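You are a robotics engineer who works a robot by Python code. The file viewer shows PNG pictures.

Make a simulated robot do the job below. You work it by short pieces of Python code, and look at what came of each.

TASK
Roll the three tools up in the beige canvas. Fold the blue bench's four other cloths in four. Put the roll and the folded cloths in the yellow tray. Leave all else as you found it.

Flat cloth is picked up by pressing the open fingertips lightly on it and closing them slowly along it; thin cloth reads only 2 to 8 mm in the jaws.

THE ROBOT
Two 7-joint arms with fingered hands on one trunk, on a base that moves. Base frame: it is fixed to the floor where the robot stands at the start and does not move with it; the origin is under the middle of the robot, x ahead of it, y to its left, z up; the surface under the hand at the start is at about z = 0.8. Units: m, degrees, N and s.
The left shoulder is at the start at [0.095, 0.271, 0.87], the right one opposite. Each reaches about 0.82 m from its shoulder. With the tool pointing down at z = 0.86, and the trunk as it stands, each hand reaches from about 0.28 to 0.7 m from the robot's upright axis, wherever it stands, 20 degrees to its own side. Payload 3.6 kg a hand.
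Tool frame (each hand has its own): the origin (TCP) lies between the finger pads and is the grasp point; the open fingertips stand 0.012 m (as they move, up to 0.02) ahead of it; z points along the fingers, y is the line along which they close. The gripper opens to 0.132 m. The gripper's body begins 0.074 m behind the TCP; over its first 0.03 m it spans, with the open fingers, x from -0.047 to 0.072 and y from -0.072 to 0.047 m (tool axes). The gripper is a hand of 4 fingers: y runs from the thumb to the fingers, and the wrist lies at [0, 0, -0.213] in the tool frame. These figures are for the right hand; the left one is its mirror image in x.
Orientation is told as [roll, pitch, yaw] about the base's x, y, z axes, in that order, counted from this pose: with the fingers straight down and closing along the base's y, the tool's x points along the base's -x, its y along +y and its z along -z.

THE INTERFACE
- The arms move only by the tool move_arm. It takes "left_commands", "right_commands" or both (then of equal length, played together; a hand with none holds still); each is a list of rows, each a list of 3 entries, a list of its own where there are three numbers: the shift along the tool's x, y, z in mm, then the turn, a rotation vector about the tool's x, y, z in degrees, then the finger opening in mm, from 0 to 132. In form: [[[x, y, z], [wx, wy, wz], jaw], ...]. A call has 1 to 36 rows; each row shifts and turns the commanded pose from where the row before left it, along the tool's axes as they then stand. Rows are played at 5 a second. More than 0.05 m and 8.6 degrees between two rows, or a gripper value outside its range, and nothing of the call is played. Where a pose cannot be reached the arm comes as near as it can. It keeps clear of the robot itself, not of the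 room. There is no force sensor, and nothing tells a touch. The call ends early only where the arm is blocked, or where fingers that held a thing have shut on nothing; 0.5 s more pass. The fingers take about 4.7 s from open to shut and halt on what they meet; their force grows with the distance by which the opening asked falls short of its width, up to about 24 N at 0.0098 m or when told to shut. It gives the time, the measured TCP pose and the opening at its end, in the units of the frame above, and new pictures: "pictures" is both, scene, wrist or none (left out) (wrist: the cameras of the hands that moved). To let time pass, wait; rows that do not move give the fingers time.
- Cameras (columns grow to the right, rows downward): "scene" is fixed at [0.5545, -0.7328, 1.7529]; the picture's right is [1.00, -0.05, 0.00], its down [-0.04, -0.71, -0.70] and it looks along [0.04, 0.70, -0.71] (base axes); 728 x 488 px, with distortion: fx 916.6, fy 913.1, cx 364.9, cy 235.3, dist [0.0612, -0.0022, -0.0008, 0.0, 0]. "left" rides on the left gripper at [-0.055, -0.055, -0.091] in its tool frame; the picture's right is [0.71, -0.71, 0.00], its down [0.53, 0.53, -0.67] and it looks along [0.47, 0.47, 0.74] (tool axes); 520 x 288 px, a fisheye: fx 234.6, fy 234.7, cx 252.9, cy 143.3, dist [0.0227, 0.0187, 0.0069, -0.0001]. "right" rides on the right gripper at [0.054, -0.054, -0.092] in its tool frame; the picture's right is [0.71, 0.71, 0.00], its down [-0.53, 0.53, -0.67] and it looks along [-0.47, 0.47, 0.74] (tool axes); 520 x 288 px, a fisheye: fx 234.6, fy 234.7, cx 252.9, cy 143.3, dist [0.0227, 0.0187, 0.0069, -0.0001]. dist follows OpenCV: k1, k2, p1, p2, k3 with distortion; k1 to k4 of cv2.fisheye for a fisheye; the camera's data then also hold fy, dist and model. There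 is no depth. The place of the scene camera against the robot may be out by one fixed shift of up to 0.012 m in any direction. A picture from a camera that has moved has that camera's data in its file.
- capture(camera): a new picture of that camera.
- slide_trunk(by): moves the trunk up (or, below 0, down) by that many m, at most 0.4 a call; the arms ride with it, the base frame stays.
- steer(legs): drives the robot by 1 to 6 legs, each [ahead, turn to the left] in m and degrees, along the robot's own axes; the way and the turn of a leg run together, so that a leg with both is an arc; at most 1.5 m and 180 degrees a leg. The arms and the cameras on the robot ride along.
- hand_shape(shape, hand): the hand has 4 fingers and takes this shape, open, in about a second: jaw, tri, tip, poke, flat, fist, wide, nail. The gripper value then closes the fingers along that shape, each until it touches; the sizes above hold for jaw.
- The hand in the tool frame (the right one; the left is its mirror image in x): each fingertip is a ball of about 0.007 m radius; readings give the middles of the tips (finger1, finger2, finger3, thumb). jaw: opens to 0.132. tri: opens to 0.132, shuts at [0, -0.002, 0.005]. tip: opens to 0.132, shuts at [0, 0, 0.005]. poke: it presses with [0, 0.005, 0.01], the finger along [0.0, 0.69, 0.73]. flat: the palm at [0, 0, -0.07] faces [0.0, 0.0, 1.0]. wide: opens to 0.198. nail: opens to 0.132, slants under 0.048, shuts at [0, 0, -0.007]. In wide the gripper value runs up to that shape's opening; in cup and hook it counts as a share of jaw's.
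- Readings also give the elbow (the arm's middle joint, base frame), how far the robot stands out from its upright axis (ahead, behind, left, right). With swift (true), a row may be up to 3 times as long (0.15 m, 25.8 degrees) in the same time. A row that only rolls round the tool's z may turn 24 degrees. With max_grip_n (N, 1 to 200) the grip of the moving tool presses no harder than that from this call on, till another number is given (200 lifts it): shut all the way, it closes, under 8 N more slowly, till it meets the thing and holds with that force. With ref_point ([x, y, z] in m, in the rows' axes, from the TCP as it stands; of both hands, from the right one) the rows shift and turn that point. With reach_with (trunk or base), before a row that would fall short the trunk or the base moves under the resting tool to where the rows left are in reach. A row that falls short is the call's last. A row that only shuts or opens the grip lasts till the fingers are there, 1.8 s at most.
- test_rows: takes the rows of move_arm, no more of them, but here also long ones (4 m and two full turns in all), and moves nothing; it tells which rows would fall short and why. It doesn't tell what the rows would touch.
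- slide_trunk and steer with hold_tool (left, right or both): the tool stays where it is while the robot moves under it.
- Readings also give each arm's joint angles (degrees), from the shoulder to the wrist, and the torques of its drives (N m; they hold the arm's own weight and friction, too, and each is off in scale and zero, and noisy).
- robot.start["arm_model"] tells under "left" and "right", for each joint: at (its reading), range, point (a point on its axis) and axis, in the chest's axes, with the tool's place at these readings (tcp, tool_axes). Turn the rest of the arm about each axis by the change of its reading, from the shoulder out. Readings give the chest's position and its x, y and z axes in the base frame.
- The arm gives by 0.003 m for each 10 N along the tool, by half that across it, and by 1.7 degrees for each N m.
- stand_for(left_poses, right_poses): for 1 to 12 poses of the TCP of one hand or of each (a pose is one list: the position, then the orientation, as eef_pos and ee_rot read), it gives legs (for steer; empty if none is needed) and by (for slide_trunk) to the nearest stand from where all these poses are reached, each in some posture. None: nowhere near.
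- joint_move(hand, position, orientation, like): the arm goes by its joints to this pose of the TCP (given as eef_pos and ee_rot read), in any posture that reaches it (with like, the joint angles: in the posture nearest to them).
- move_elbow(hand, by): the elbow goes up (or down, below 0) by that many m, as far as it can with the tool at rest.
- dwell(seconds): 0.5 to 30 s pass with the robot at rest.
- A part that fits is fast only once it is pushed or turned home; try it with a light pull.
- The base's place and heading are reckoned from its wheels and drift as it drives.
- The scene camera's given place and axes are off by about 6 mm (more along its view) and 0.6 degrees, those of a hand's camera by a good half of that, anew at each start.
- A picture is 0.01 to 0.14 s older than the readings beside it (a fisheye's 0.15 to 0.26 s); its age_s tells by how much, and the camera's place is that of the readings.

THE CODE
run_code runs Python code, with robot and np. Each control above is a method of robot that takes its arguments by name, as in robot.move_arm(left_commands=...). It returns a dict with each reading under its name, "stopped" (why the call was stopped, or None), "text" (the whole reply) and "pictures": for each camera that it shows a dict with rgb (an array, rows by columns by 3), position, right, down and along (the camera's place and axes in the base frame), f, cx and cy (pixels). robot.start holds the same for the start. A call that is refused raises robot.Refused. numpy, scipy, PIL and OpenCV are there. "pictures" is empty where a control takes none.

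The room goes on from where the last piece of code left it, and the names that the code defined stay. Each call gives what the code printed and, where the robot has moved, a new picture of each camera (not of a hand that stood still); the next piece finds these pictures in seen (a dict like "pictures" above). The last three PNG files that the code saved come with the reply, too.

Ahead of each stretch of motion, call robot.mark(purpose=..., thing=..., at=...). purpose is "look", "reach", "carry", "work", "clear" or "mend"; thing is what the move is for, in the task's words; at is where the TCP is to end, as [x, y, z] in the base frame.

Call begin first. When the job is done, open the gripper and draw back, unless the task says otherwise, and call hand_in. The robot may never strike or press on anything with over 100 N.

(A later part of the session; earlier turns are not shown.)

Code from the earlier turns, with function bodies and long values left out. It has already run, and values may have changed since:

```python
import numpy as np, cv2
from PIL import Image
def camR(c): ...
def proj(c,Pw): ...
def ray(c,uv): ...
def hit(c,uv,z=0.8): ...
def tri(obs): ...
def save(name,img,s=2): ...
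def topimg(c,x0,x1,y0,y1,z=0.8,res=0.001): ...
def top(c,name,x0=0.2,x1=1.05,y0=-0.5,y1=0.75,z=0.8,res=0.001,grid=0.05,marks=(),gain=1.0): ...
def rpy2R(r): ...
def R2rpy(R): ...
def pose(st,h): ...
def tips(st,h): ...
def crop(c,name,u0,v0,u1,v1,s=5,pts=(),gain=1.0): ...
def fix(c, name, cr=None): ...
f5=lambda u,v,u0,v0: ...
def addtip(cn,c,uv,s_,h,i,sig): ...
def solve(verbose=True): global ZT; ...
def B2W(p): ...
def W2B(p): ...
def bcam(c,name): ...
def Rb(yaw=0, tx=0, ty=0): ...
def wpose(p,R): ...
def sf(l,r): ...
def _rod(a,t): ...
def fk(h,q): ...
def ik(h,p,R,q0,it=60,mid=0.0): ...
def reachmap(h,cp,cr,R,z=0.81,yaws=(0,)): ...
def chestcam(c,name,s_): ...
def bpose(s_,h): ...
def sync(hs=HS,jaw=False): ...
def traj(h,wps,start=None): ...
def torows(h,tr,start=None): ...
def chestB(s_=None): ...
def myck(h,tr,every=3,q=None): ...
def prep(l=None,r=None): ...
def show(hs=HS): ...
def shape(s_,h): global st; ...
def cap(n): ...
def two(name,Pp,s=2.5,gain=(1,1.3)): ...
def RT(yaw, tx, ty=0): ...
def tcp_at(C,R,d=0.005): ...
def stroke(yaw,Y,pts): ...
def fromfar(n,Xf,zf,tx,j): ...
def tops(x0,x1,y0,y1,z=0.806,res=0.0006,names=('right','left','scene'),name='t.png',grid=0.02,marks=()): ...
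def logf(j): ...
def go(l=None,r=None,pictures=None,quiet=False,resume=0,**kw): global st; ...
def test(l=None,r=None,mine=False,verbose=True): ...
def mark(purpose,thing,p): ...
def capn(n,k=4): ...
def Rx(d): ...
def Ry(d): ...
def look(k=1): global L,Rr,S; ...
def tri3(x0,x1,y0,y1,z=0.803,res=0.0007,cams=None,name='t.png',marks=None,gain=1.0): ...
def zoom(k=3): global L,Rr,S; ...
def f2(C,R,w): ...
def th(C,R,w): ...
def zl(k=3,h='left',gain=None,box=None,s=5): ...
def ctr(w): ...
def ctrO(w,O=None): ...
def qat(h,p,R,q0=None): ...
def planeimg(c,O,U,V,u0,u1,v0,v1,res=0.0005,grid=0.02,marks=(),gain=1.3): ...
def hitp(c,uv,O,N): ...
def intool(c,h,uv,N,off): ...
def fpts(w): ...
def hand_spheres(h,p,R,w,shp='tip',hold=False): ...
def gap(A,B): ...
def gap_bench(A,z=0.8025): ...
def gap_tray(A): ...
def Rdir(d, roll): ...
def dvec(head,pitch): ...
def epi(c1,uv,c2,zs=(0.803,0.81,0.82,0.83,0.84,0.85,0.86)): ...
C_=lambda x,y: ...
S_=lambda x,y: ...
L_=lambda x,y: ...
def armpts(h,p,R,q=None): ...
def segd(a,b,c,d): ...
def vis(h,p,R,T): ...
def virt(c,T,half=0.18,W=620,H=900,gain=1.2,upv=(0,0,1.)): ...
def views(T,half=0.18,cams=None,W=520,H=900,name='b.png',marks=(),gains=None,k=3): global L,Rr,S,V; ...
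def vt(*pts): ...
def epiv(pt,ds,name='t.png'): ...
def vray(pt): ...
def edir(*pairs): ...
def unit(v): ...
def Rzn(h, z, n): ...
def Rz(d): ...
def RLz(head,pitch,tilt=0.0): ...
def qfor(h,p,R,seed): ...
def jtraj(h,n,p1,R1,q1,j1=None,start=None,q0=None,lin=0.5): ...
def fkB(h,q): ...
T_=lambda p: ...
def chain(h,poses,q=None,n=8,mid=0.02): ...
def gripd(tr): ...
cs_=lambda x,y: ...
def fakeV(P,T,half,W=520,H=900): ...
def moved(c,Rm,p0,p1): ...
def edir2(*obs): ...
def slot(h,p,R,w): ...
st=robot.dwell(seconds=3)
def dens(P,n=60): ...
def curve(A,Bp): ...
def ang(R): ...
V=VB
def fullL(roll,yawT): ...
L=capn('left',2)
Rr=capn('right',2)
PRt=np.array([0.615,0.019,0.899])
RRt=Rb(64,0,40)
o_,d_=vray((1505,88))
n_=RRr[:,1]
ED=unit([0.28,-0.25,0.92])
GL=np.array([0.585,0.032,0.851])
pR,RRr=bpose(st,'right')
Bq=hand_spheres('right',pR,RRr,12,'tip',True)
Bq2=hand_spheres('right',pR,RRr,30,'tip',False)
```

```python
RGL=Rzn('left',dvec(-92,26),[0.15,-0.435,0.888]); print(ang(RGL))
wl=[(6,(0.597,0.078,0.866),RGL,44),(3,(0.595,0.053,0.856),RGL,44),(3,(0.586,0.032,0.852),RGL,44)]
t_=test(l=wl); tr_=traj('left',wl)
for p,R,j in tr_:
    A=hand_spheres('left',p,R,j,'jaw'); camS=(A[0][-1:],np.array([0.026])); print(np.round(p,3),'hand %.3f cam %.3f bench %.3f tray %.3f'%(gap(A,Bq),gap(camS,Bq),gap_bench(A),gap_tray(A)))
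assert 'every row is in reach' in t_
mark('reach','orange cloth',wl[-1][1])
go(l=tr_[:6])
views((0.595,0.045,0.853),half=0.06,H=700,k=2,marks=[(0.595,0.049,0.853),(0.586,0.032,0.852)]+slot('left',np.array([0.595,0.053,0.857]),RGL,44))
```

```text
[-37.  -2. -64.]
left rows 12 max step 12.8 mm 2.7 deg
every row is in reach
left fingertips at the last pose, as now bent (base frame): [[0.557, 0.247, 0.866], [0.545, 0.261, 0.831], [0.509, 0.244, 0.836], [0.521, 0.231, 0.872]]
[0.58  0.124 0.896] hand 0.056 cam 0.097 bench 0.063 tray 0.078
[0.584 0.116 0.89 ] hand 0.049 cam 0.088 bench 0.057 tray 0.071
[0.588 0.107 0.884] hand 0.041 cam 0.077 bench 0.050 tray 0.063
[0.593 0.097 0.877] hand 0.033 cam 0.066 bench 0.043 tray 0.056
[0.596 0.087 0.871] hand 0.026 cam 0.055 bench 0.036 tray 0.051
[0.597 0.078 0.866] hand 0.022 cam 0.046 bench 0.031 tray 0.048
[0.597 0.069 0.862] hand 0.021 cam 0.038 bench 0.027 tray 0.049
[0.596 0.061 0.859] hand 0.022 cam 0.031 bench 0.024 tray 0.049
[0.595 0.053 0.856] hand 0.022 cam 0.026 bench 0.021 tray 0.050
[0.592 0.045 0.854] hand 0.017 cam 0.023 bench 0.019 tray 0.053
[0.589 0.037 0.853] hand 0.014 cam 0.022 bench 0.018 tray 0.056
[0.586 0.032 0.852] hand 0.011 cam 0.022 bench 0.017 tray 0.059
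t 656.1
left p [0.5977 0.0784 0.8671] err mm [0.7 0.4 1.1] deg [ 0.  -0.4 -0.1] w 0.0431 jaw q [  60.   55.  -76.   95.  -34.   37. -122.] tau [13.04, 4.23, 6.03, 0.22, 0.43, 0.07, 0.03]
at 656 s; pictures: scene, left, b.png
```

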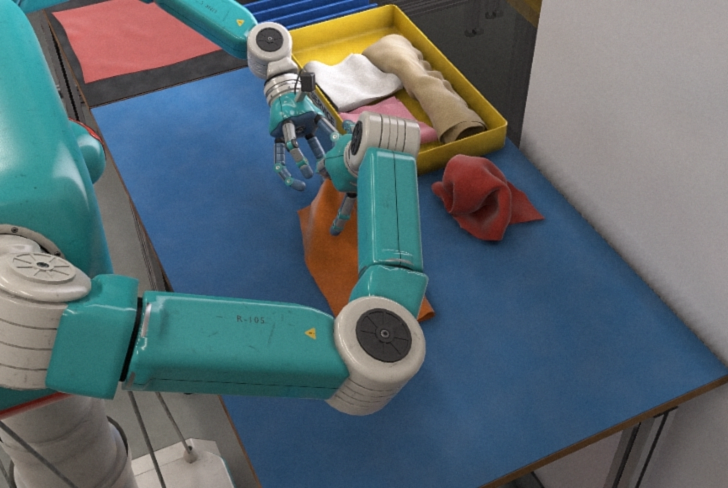

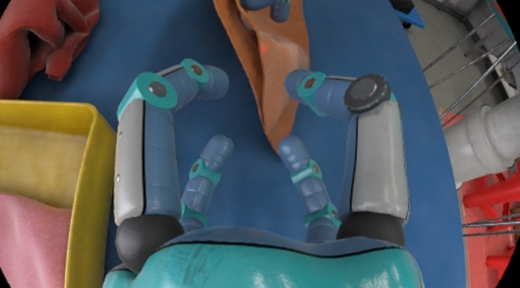

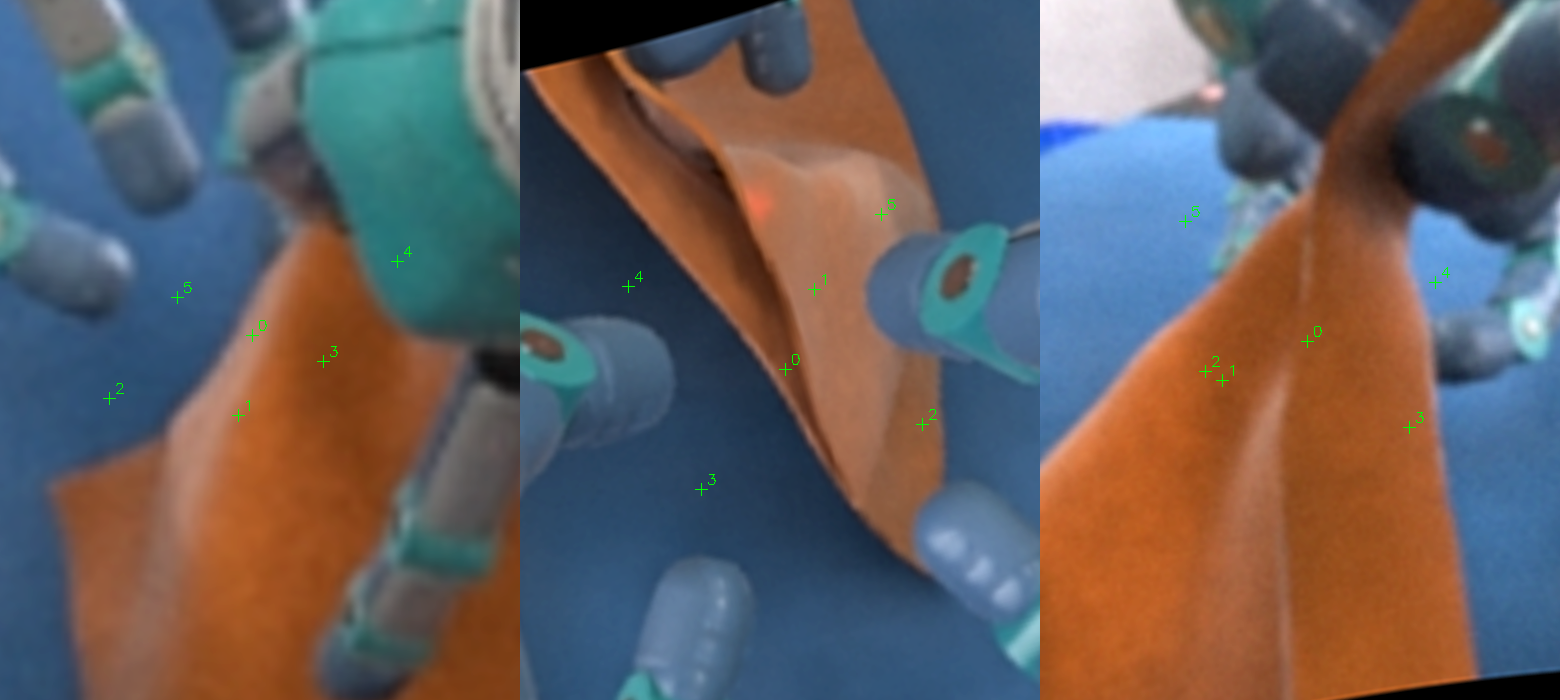

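```python
go(l=[(3,(0.595,0.053,0.856),RGL,44),(3,(0.587,0.031,0.852),RGL,42)])
views((0.59,0.04,0.853),half=0.06,H=700,k=2,marks=[(0.595,0.049,0.853),(0.587,0.031,0.853)])
```

```text
t 657.8
left p [0.5881 0.0312 0.8537] err mm [1.1 0.2 1.7] deg [-0.1 -0.3 -0.2] w 0.0418 jaw q [  62.   49.  -79.   95.  -37.   30. -118.] tau [13.67, 4.66, 5.53, 0.63, 0.27, -0.04, 0.06]
at 658 s; pictures: scene, left, b.png
```

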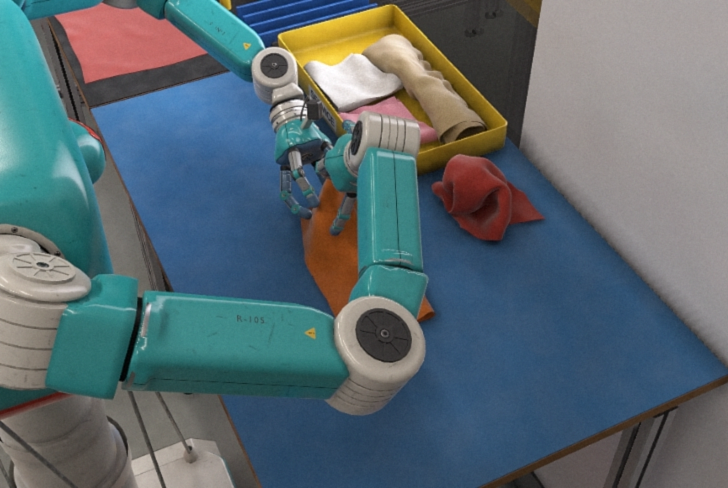

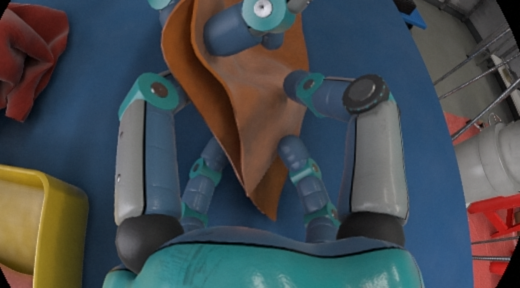

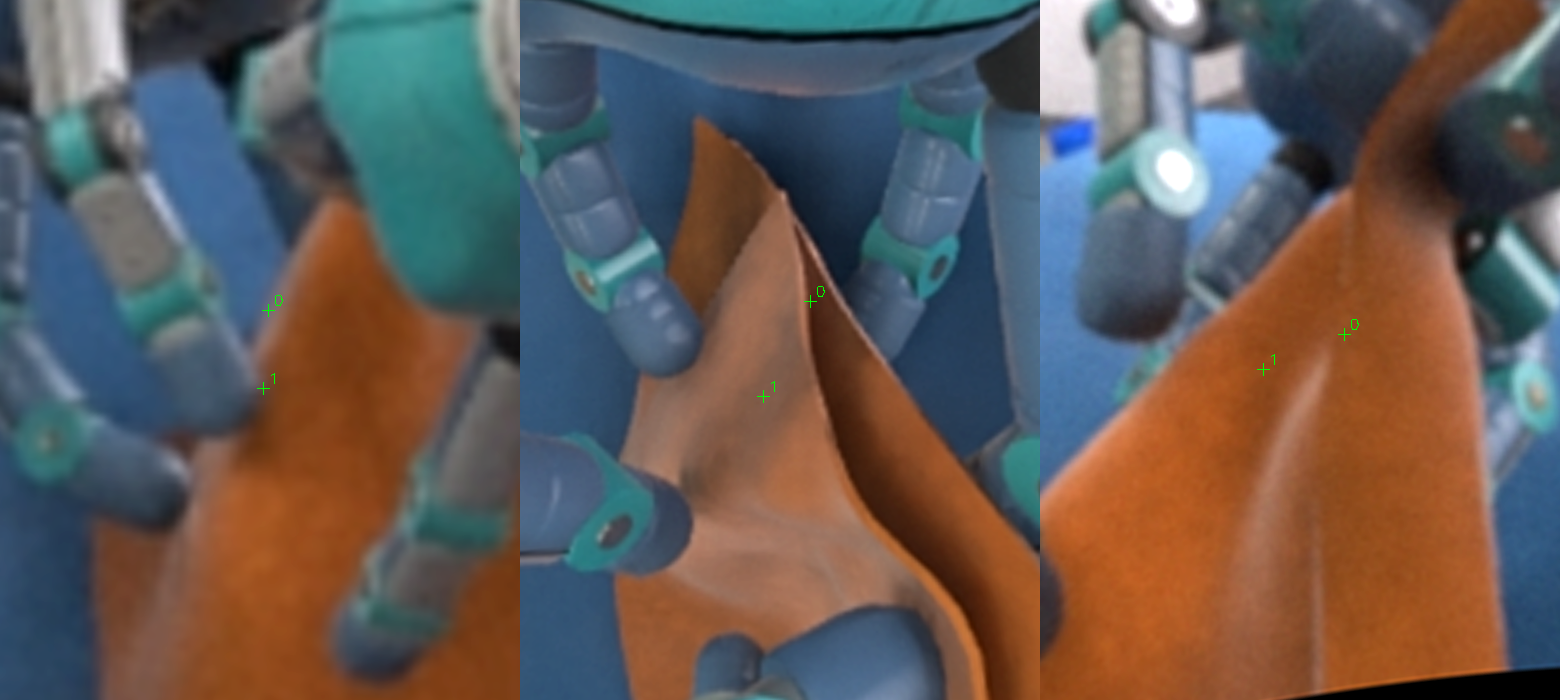

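```python
go(l=[(1,None,None,0)],max_grip_n=15,quiet=True)
go(l=[(1,None,None,0)],max_grip_n=24)
views((0.59,0.04,0.853),half=0.06,H=700,k=2,marks=[(0.587,0.031,0.853)])
```

```text
t 661.0
left p [0.5881 0.0315 0.8533] err mm [1.1 0.5 1.3] deg [-0.1 -0.3 -0.2] w 0.0 jaw q [  62.   49.  -79.   95.  -37.   30. -119.] tau [13.45, 4.03, 5.38, 0.62, 0.25, -0.04, 0.07]
at 661 s; pictures: scene, left, b.png
```

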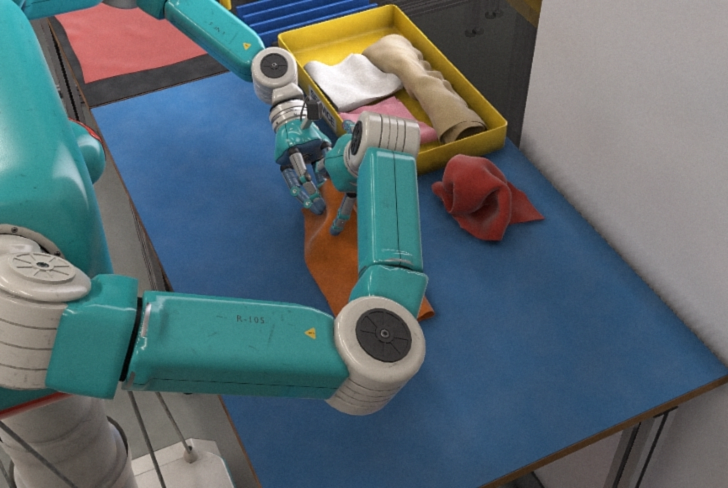

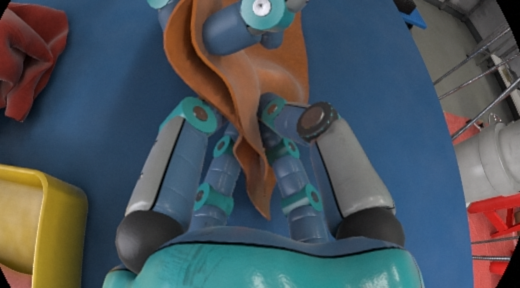

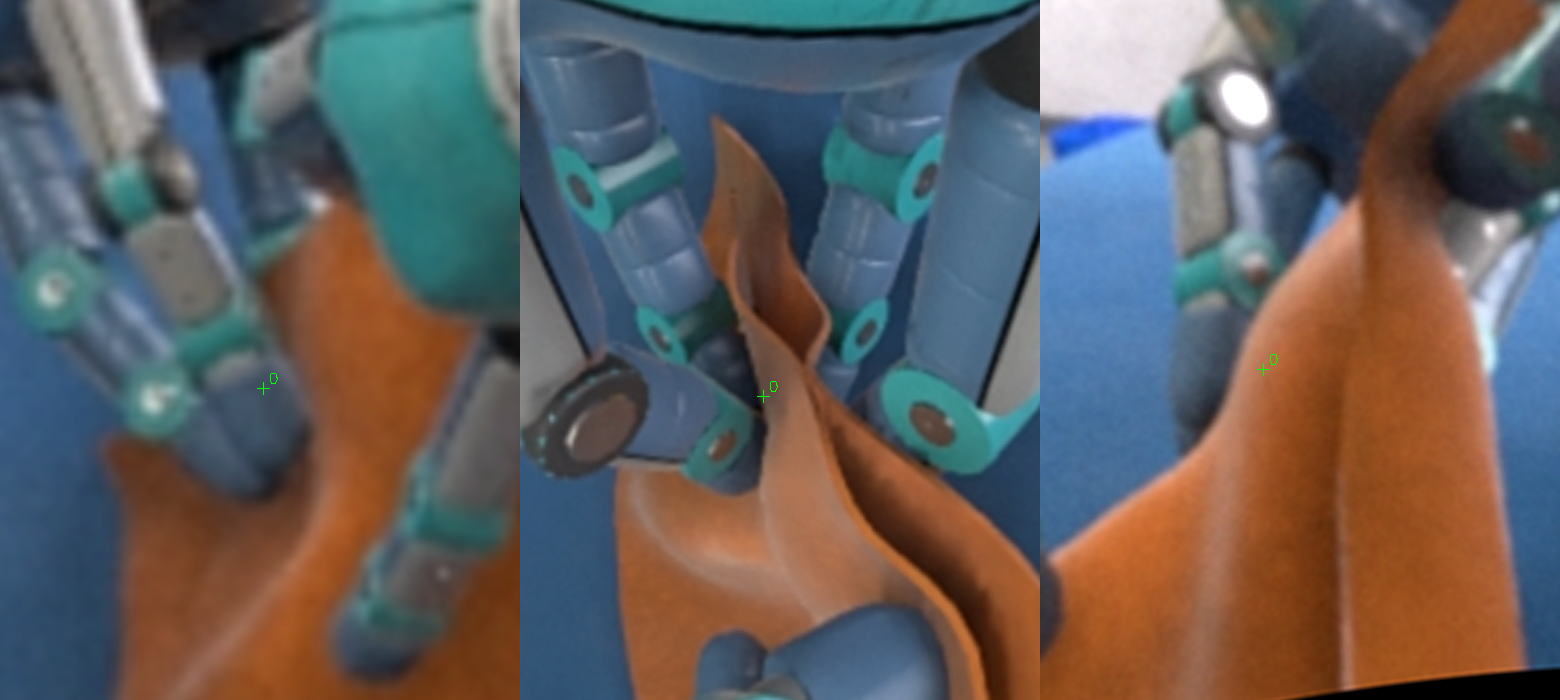

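```python
zr=RRt[:,2]
wr=[(5,PRt,RRt,30),(5,PRt-0.065*zr,RRt,34),(7,(0.63,-0.13,0.985),Rb(45,10,25),36),(10,(0.735,-0.15,0.955),Rb(5,25,8),40)]
wl=[(10,None,None,0),(7,(0.593,0.035,0.925),Rb(-2,0,-50),0),(7,(0.605,0.055,1.03),Rb(30,2,-26),0),(7,(0.632,0.115,1.115),Rb(45,3,-9),0),(8,(0.70,0.245,1.14),Rb(45,3,0),0),(10,(0.76,0.365,1.115),Rb(45,3,0),0)]
t_=test(l=wl,r=wr)
tr_,n=prep(wl,wr)
for i in range(0,n,2):
    a_,b_=tr_['left'][i],tr_['right'][i]; A=hand_spheres('left',a_[0],a_[1],0,'jaw'); Bq=hand_spheres('right',b_[0],b_[1],max(b_[2],12),'tip',False); camS=(A[0][-1:],np.array([0.026]))
    print(i,np.round(a_[0],3),'gap %.3f cam %.3f tray %.3f %.3f bench %.3f %.3f'%(gap(A,Bq),gap(camS,Bq),gap_tray(A),gap_tray(Bq),gap_bench(A),gap_bench(Bq)))
```

```text
left rows 49 max step 20.8 mm 6.2 deg
right rows 49 max step 20.5 mm 4.6 deg
every row is in reach
left fingertips at the last pose, as now bent (base frame): [[0.572, 0.633, 1.11], [0.562, 0.626, 1.109], [0.565, 0.617, 1.109], [0.574, 0.621, 1.11]]
right fingertips at the last pose, as now bent (base frame): [[0.678, 0.108, 0.919], [0.736, 0.141, 0.955], [0.802, 0.167, 0.985], [0.743, 0.13, 0.953]]
0 [0.587 0.031 0.852] gap 0.014 cam 0.019 tray 0.058 0.078 bench 0.027 0.041
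2 [0.587 0.031 0.852] gap 0.015 cam 0.019 tray 0.058 0.076 bench 0.027 0.041
4 [0.587 0.031 0.852] gap 0.017 cam 0.019 tray 0.058 0.072 bench 0.027 0.041
6 [0.587 0.031 0.852] gap 0.030 cam 0.023 tray 0.058 0.085 bench 0.027 0.055
8 [0.587 0.031 0.852] gap 0.047 cam 0.040 tray 0.058 0.113 bench 0.027 0.081
10 [0.587 0.031 0.855] gap 0.064 cam 0.057 tray 0.060 0.140 bench 0.030 0.099
12 [0.589 0.032 0.872] gap 0.083 cam 0.076 tray 0.069 0.177 bench 0.047 0.118
14 [0.591 0.033 0.898] gap 0.107 cam 0.100 tray 0.081 0.203 bench 0.076 0.134
16 [0.593 0.035 0.925] gap 0.125 cam 0.118 tray 0.097 0.216 bench 0.106 0.144
18 [0.596 0.038 0.953] gap 0.128 cam 0.138 tray 0.120 0.219 bench 0.137 0.141
20 [0.599 0.044 0.985] gap 0.128 cam 0.161 tray 0.143 0.212 bench 0.169 0.134
22 [0.603 0.051 1.016] gap 0.143 cam 0.177 tray 0.167 0.207 bench 0.201 0.126
24 [0.608 0.06  1.044] gap 0.167 cam 0.191 tray 0.190 0.204 bench 0.229 0.117
26 [0.614 0.075 1.073] gap 0.170 cam 0.196 tray 0.215 0.203 bench 0.259 0.112
28 [0.622 0.093 1.098] gap 0.186 cam 0.217 tray 0.238 0.203 bench 0.285 0.112
30 [0.632 0.115 1.115] gap 0.207 cam 0.242 tray 0.252 0.203 bench 0.302 0.112
32 [0.646 0.143 1.125] gap 0.234 cam 0.269 tray 0.259 0.203 bench 0.311 0.112
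34 [0.664 0.177 1.133] gap 0.267 cam 0.303 tray 0.265 0.203 bench 0.320 0.112
36 [0.683 0.213 1.138] gap 0.301 cam 0.340 tray 0.270 0.203 bench 0.325 0.112
38 [0.7   0.245 1.14 ] gap 0.333 cam 0.372 tray 0.272 0.203 bench 0.327 0.112
40 [0.715 0.274 1.138] gap 0.362 cam 0.402 tray 0.270 0.203 bench 0.325 0.112
42 [0.729 0.303 1.132] gap 0.391 cam 0.432 tray 0.265 0.203 bench 0.319 0.112
44 [0.742 0.329 1.125] gap 0.418 cam 0.460 tray 0.260 0.203 bench 0.313 0.112
46 [0.753 0.351 1.119] gap 0.436 cam 0.483 tray 0.256 0.203 bench 0.306 0.112
48 [0.76  0.365 1.115] gap 0.449 cam 0.497 tray 0.253 0.203 bench 0.302 0.112
at 661 s; pictures: scene
```

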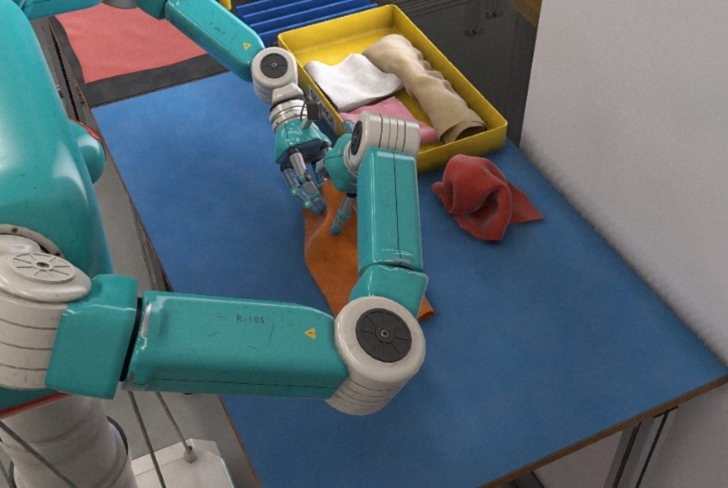

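```python
mark('clear','orange cloth',PRt-0.065*zr)
go(r=tr_['right'][:10],quiet=True,max_grip_n=24)
mark('carry','orange cloth',wl[-1][1])
go(l=tr_['left'][10:31],r=tr_['right'][10:31])
views((0.63,0.115,0.99),half=0.17,H=750,k=1)
```

```text
t 668.8
left p [0.6321 0.1161 1.1162] err mm [0.1 1.1 1.2] deg [-0.2 -0.1 -0.1] w 0.0 jaw q [ 139.   45. -127.   86.  -30.   65.   -6.] tau [14.08, 1.62, 3.21, -5.01, -0.06, -0.04, 0.16]
right p [ 0.736  -0.15    0.9551] err mm [ 1.  -0.   0.1] deg [ 0.1 -0.   0.2] w 0.0387 tip q [ 76.  44. -60.  91.  66. -78. -34.] tau [15.38, 5.52, 5.99, 1.16, -0.23, 0.13, -0.08]
at 670 s; pictures: scene, right, left, b.png
```

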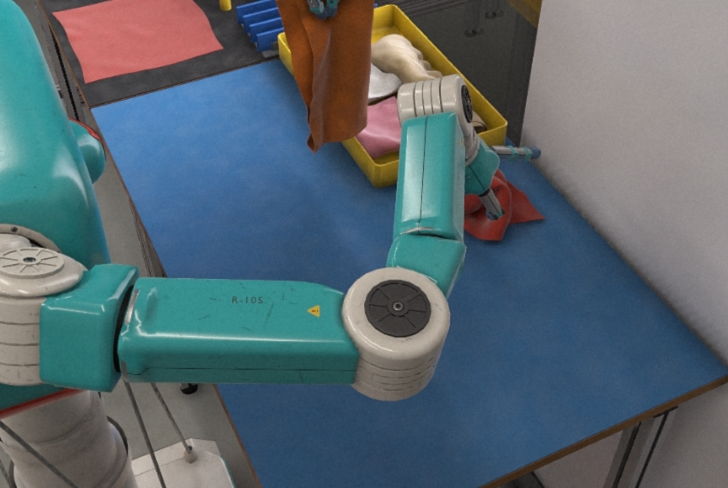

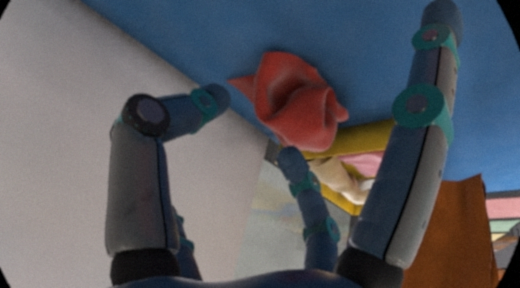

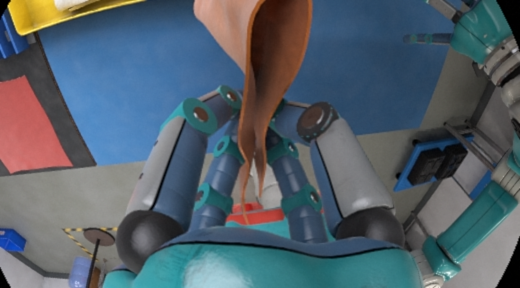

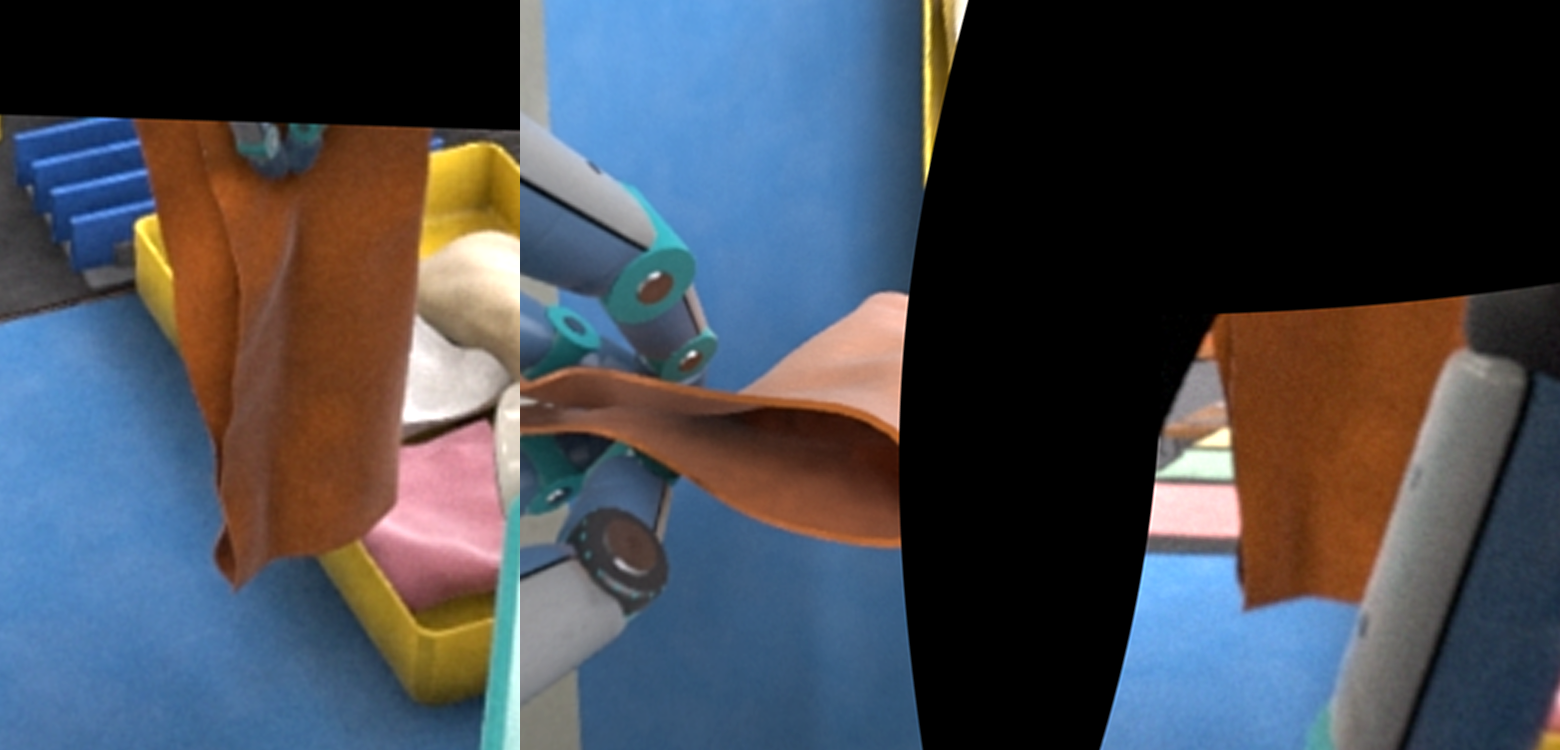

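```python
pL,RLt=bpose(st,'left')
c_=vt((235,590),(1245,610)); print(c_,np.round(c_[0]-pL,3))
for p_ in [(397,505),(360,538),(270,560),(432,130),(137,122)]:
    o_,d_=vray(p_); print(p_,[np.round(o_+d_*(Y-o_[1])/d_[1]-pL,3).tolist() for Y in (0.10,0.116,0.13)])
RED_R1=Rr
```

```text
(array([0.608 , 0.0904, 0.8898]), array([0.0004, 0.0004])) [-0.024 -0.026 -0.226]
(397, 505) [[0.062, -0.016, -0.208], [0.069, -0.0, -0.222], [0.076, 0.014, -0.234]]
(360, 538) [[0.043, -0.016, -0.223], [0.05, -0.0, -0.237], [0.056, 0.014, -0.249]]
(270, 560) [[-0.003, -0.016, -0.223], [0.003, -0.0, -0.237], [0.009, 0.014, -0.249]]
(432, 130) [[0.072, -0.016, -0.005], [0.08, -0.0, -0.016], [0.086, 0.014, -0.025]]
(137, 122) [[-0.063, -0.016, 0.028], [-0.057, -0.0, 0.018], [-0.052, 0.014, 0.009]]
at 670 s; pictures: none, as the robot has not moved
```

```python
wl=[(8,(0.70,0.245,1.135),Rb(40,3,-2),0),(10,(0.757,0.368,1.105),Rb(33,3,0),0)]
assert 'every row is in reach' in test(l=wl)
mark('carry','orange cloth',wl[-1][1])
go(l=wl)
import time; time.sleep(2)
views((0.77,0.365,0.93),half=0.15,H=750,k=1)
```

```text
left rows 18 max step 21.8 mm 1.2 deg
every row is in reach
left fingertips at the last pose, as now bent (base frame): [[0.57, 0.633, 1.1], [0.557, 0.63, 1.098], [0.56, 0.619, 1.099], [0.57, 0.62, 1.1]]
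t 673.7
left p [0.7572 0.3686 1.1072] err mm [0.2 0.6 2.2] deg [-0.1 -0.4 -0.1] w 0.0 jaw q [ 114.   48. -120.   37.  -47.   90.  -53.] tau [16.22, 1.57, 2.73, -4.33, 0.02, 0.04, 0.01]
at 674 s; pictures: scene, left, b.png
```

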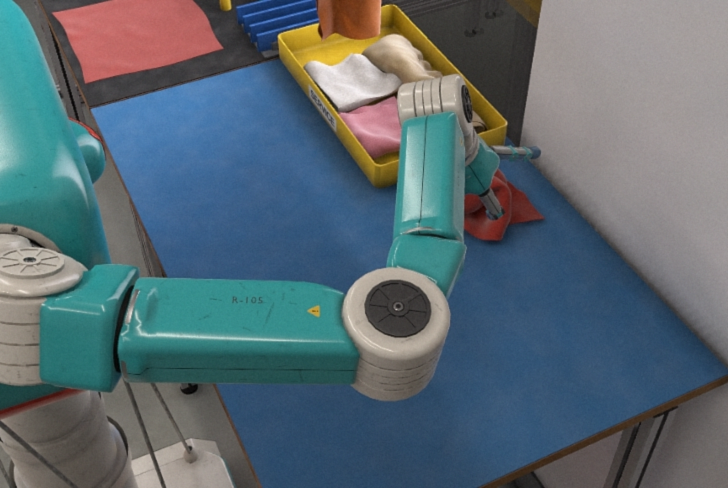

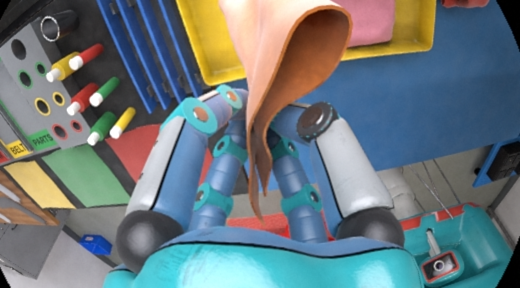

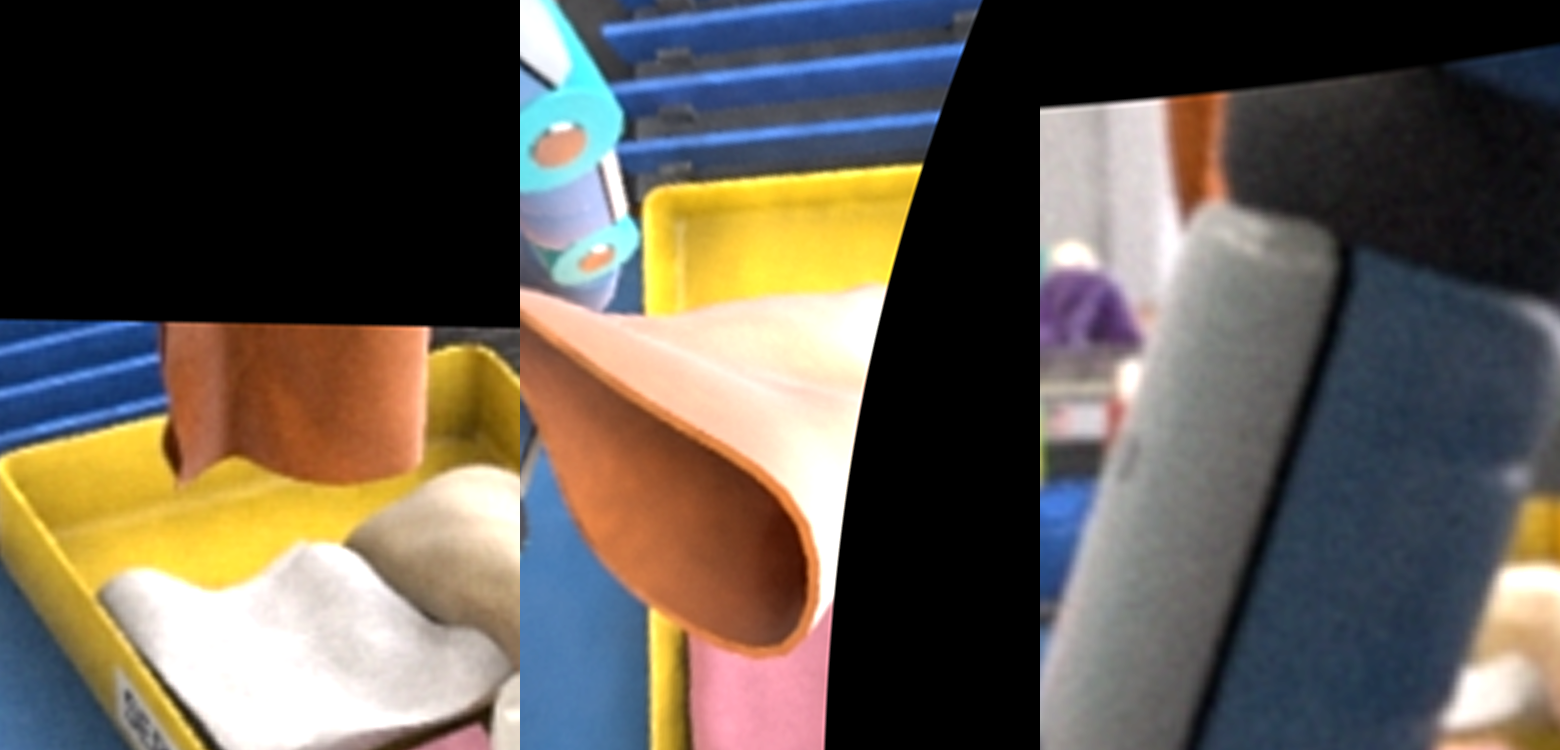

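```python
for p_,z in [((180,487),0.881),((165,440),0.881),((232,456),0.877),((340,485),0.873),((420,468),0.873)]:
    print(p_,np.round(hit(V[0],p_,z),3))
for p_,z in [((100,590),0.835),((135,568),0.835),((215,590),0.82),((300,540),0.83),((350,548),0.825),((500,650),0.82)]:
    print('grey',p_,np.round(hit(V[0],p_,z),3))
print('L',[np.round(hit(V[1],(x-520,y),z),3) for (x,y),z in [((660,315),0.88),((760,297),0.88),((880,285),0.875),((650,400),0.858),((800,175),0.858)]])
```

```text
(180, 487) [0.738 0.372 0.881]
(165, 440) [0.745 0.407 0.881]
(232, 456) [0.768 0.391 0.877]
(340, 485) [0.803 0.359 0.873]
(420, 468) [0.838 0.357 0.873]
grey (100, 590) [0.705 0.379 0.835]
grey (135, 568) [0.724 0.388 0.835]
grey (215, 590) [0.756 0.38  0.82 ]
grey (300, 540) [0.798 0.387 0.83 ]
grey (350, 548) [0.818 0.38  0.825]
grey (500, 650) [0.846 0.295 0.82 ]
L [array([0.7  , 0.397, 0.88 ]), array([0.751, 0.404, 0.88 ]), array([0.807, 0.409, 0.875]), array([0.687, 0.355, 0.858]), array([0.766, 0.469, 0.858])]
at 674 s; pictures: none, as the robot has not moved
```

```python
wl=[(4,(0.749,0.348,1.064),Rb(35,3,2),0),(6,(0.752,0.298,1.004),Rb(40,3,5),0),(6,(0.756,0.245,0.964),Rb(44,4,7),0),(5,(0.758,0.203,0.942),Rb(45,4,8),0)]
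assert 'every row is in reach' in test(l=wl)
mark('work','orange cloth',wl[-1][1])
go(l=wl)
views((0.77,0.29,0.86),half=0.12,H=750,k=2)
```

```text
left rows 21 max step 13.6 mm 1.0 deg
every row is in reach
left fingertips at the last pose, as now bent (base frame): [[0.63, 0.483, 0.939], [0.62, 0.476, 0.936], [0.624, 0.468, 0.936], [0.634, 0.47, 0.937]]
t 679.0
left p [0.7584 0.2028 0.9442] err mm [ 0.4 -0.2  2.2] deg [-0.1 -0.1 -0. ] w 0.0 jaw q [ 109.   31. -123.   55.  -54.   69.  -12.] tau [17.27, 4.11, 2.82, -4.35, -0.12, 0.04, 0.13]
at 679 s; pictures: scene, left, b.png
```

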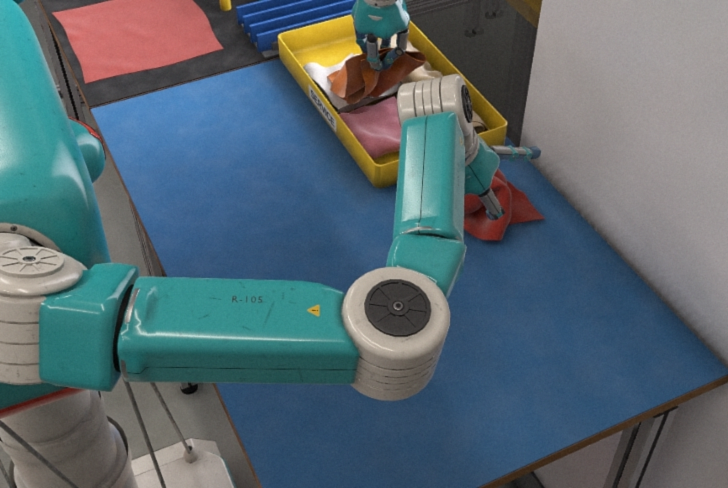

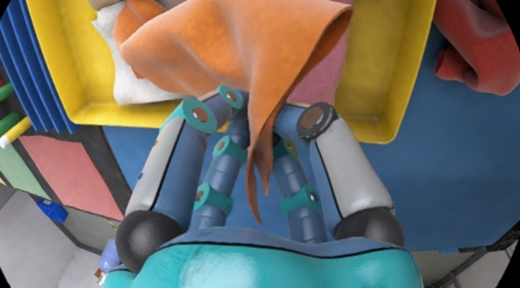

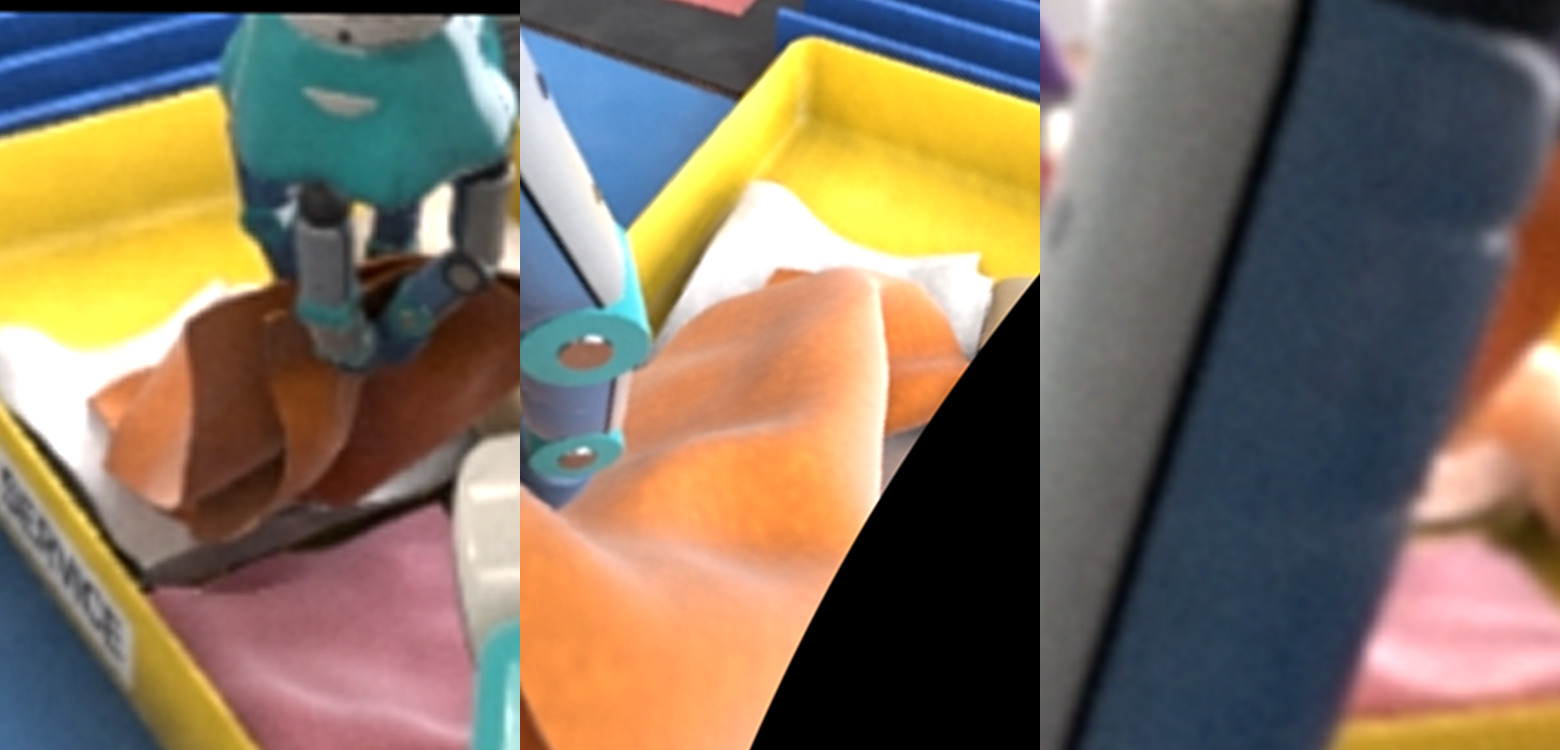

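```python
S=capn('scene',4); L=capn('left',4)
views((0.77,0.31,0.85),half=0.09,H=780,W=780,cams=(S,L),gains=(1.25,0.95),name='b.png')
Image.fromarray(cv2.resize(L['rgb'][0:160,80:380],None,fx=5,fy=5,interpolation=cv2.INTER_CUBIC)).save('a.png')
```

```text
at 679 s; pictures: b.png, a.png
```

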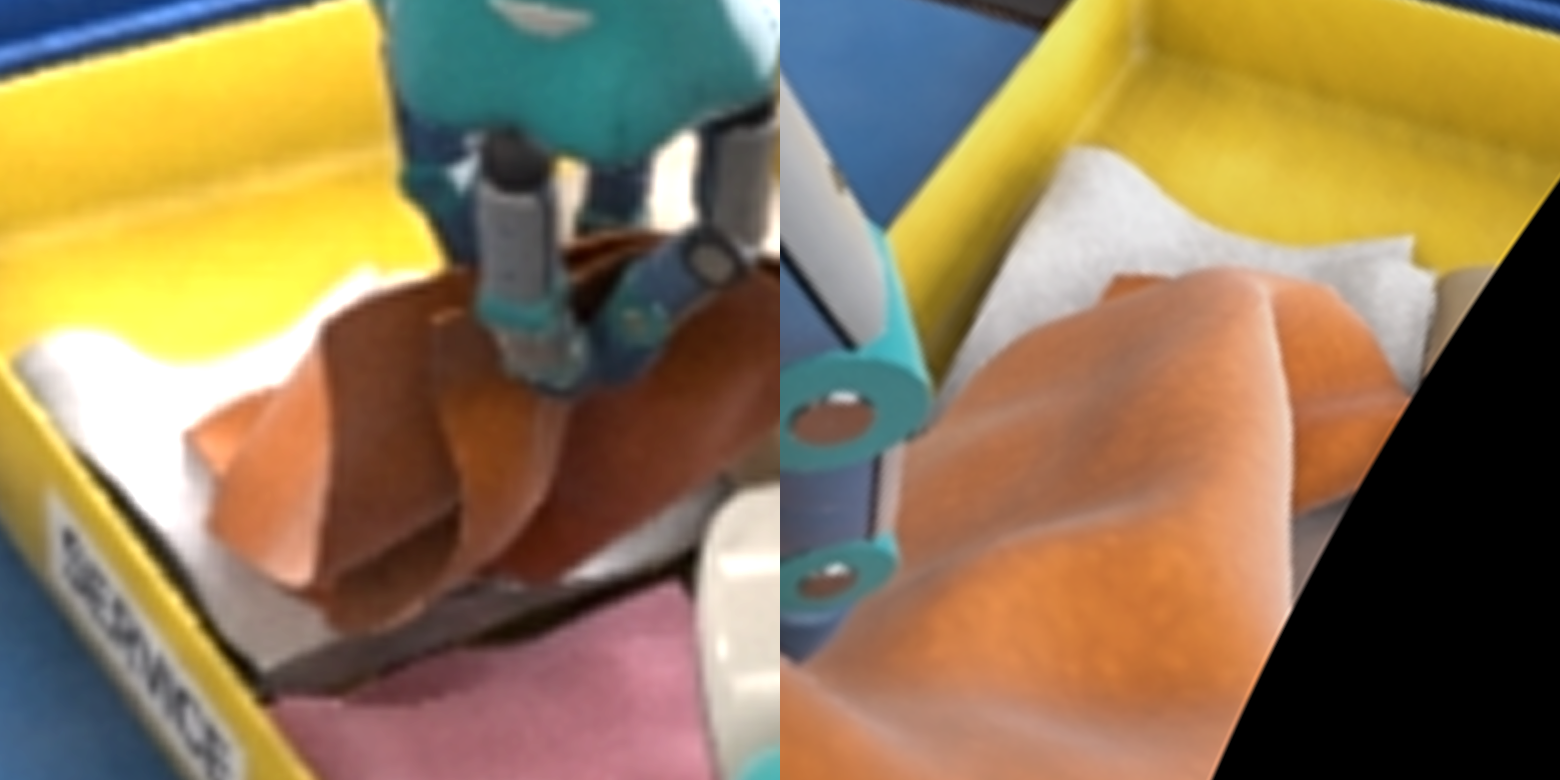

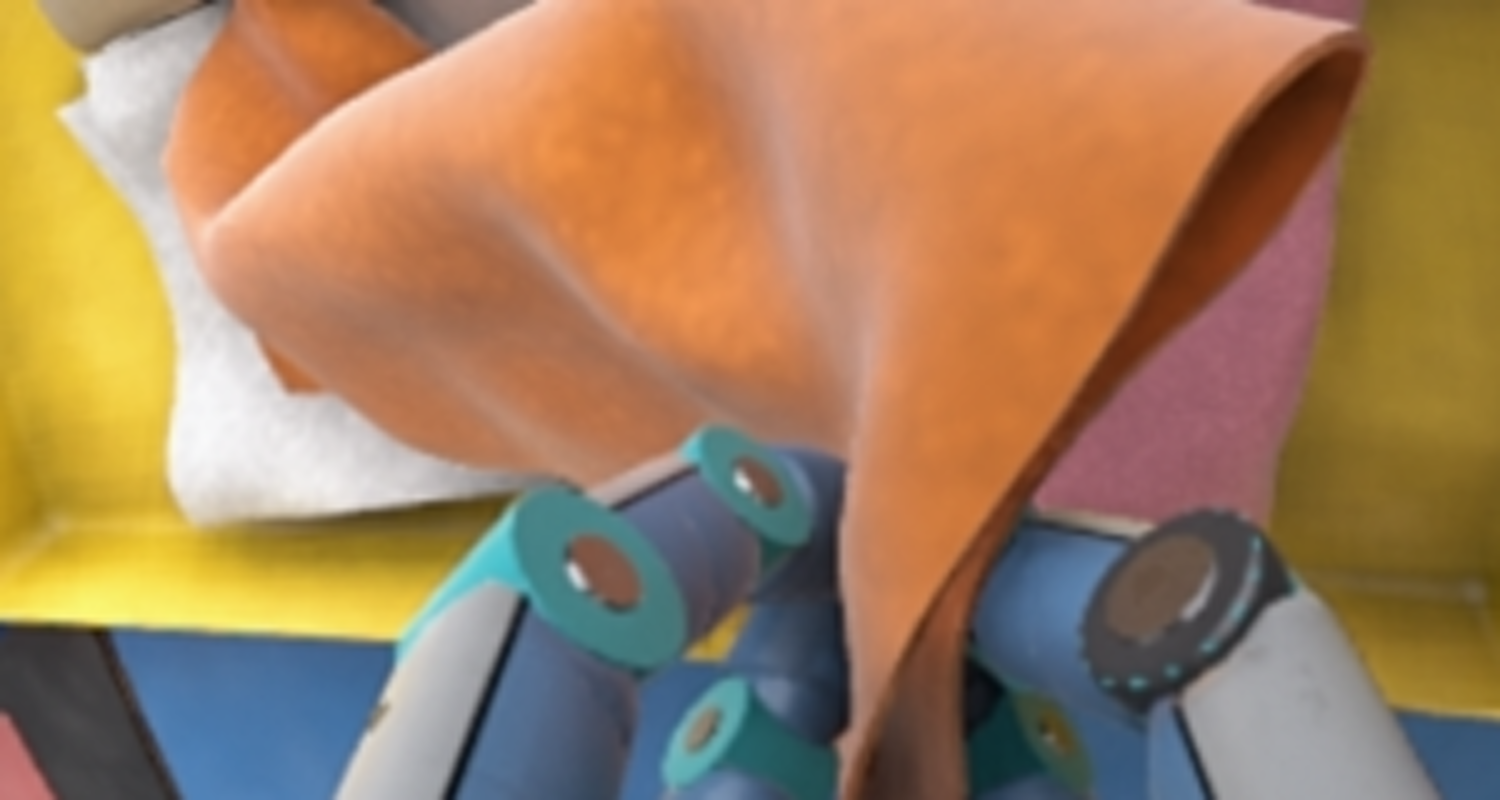

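```python
wl=[(7,(0.754,0.285,1.02),Rb(40,3,0),0),(8,(0.750,0.362,1.09),Rb(33,2,0),0)]
assert 'every row is in reach' in test(l=wl)
mark('mend','orange cloth',wl[-1][1])
go(l=wl)
time.sleep(2)
views((0.77,0.365,0.89),half=0.11,H=750,k=1)
```

```text
left rows 15 max step 18.9 mm 1.5 deg
every row is in reach
left fingertips at the last pose, as now bent (base frame): [[0.565, 0.625, 1.085], [0.553, 0.621, 1.084], [0.556, 0.612, 1.085], [0.566, 0.612, 1.085]]
t 682.8
left p [0.7497 0.3632 1.0925] err mm [-0.3  1.2  2.5] deg [ 0.  -0.2 -0.2] w 0.0 jaw q [ 113.   51. -115.   43.  -52.   89.  -49.] tau [16.29, 1.78, 3.2, -3.99, 0.04, 0.04, 0.02]
at 684 s; pictures: scene, left, b.png
```

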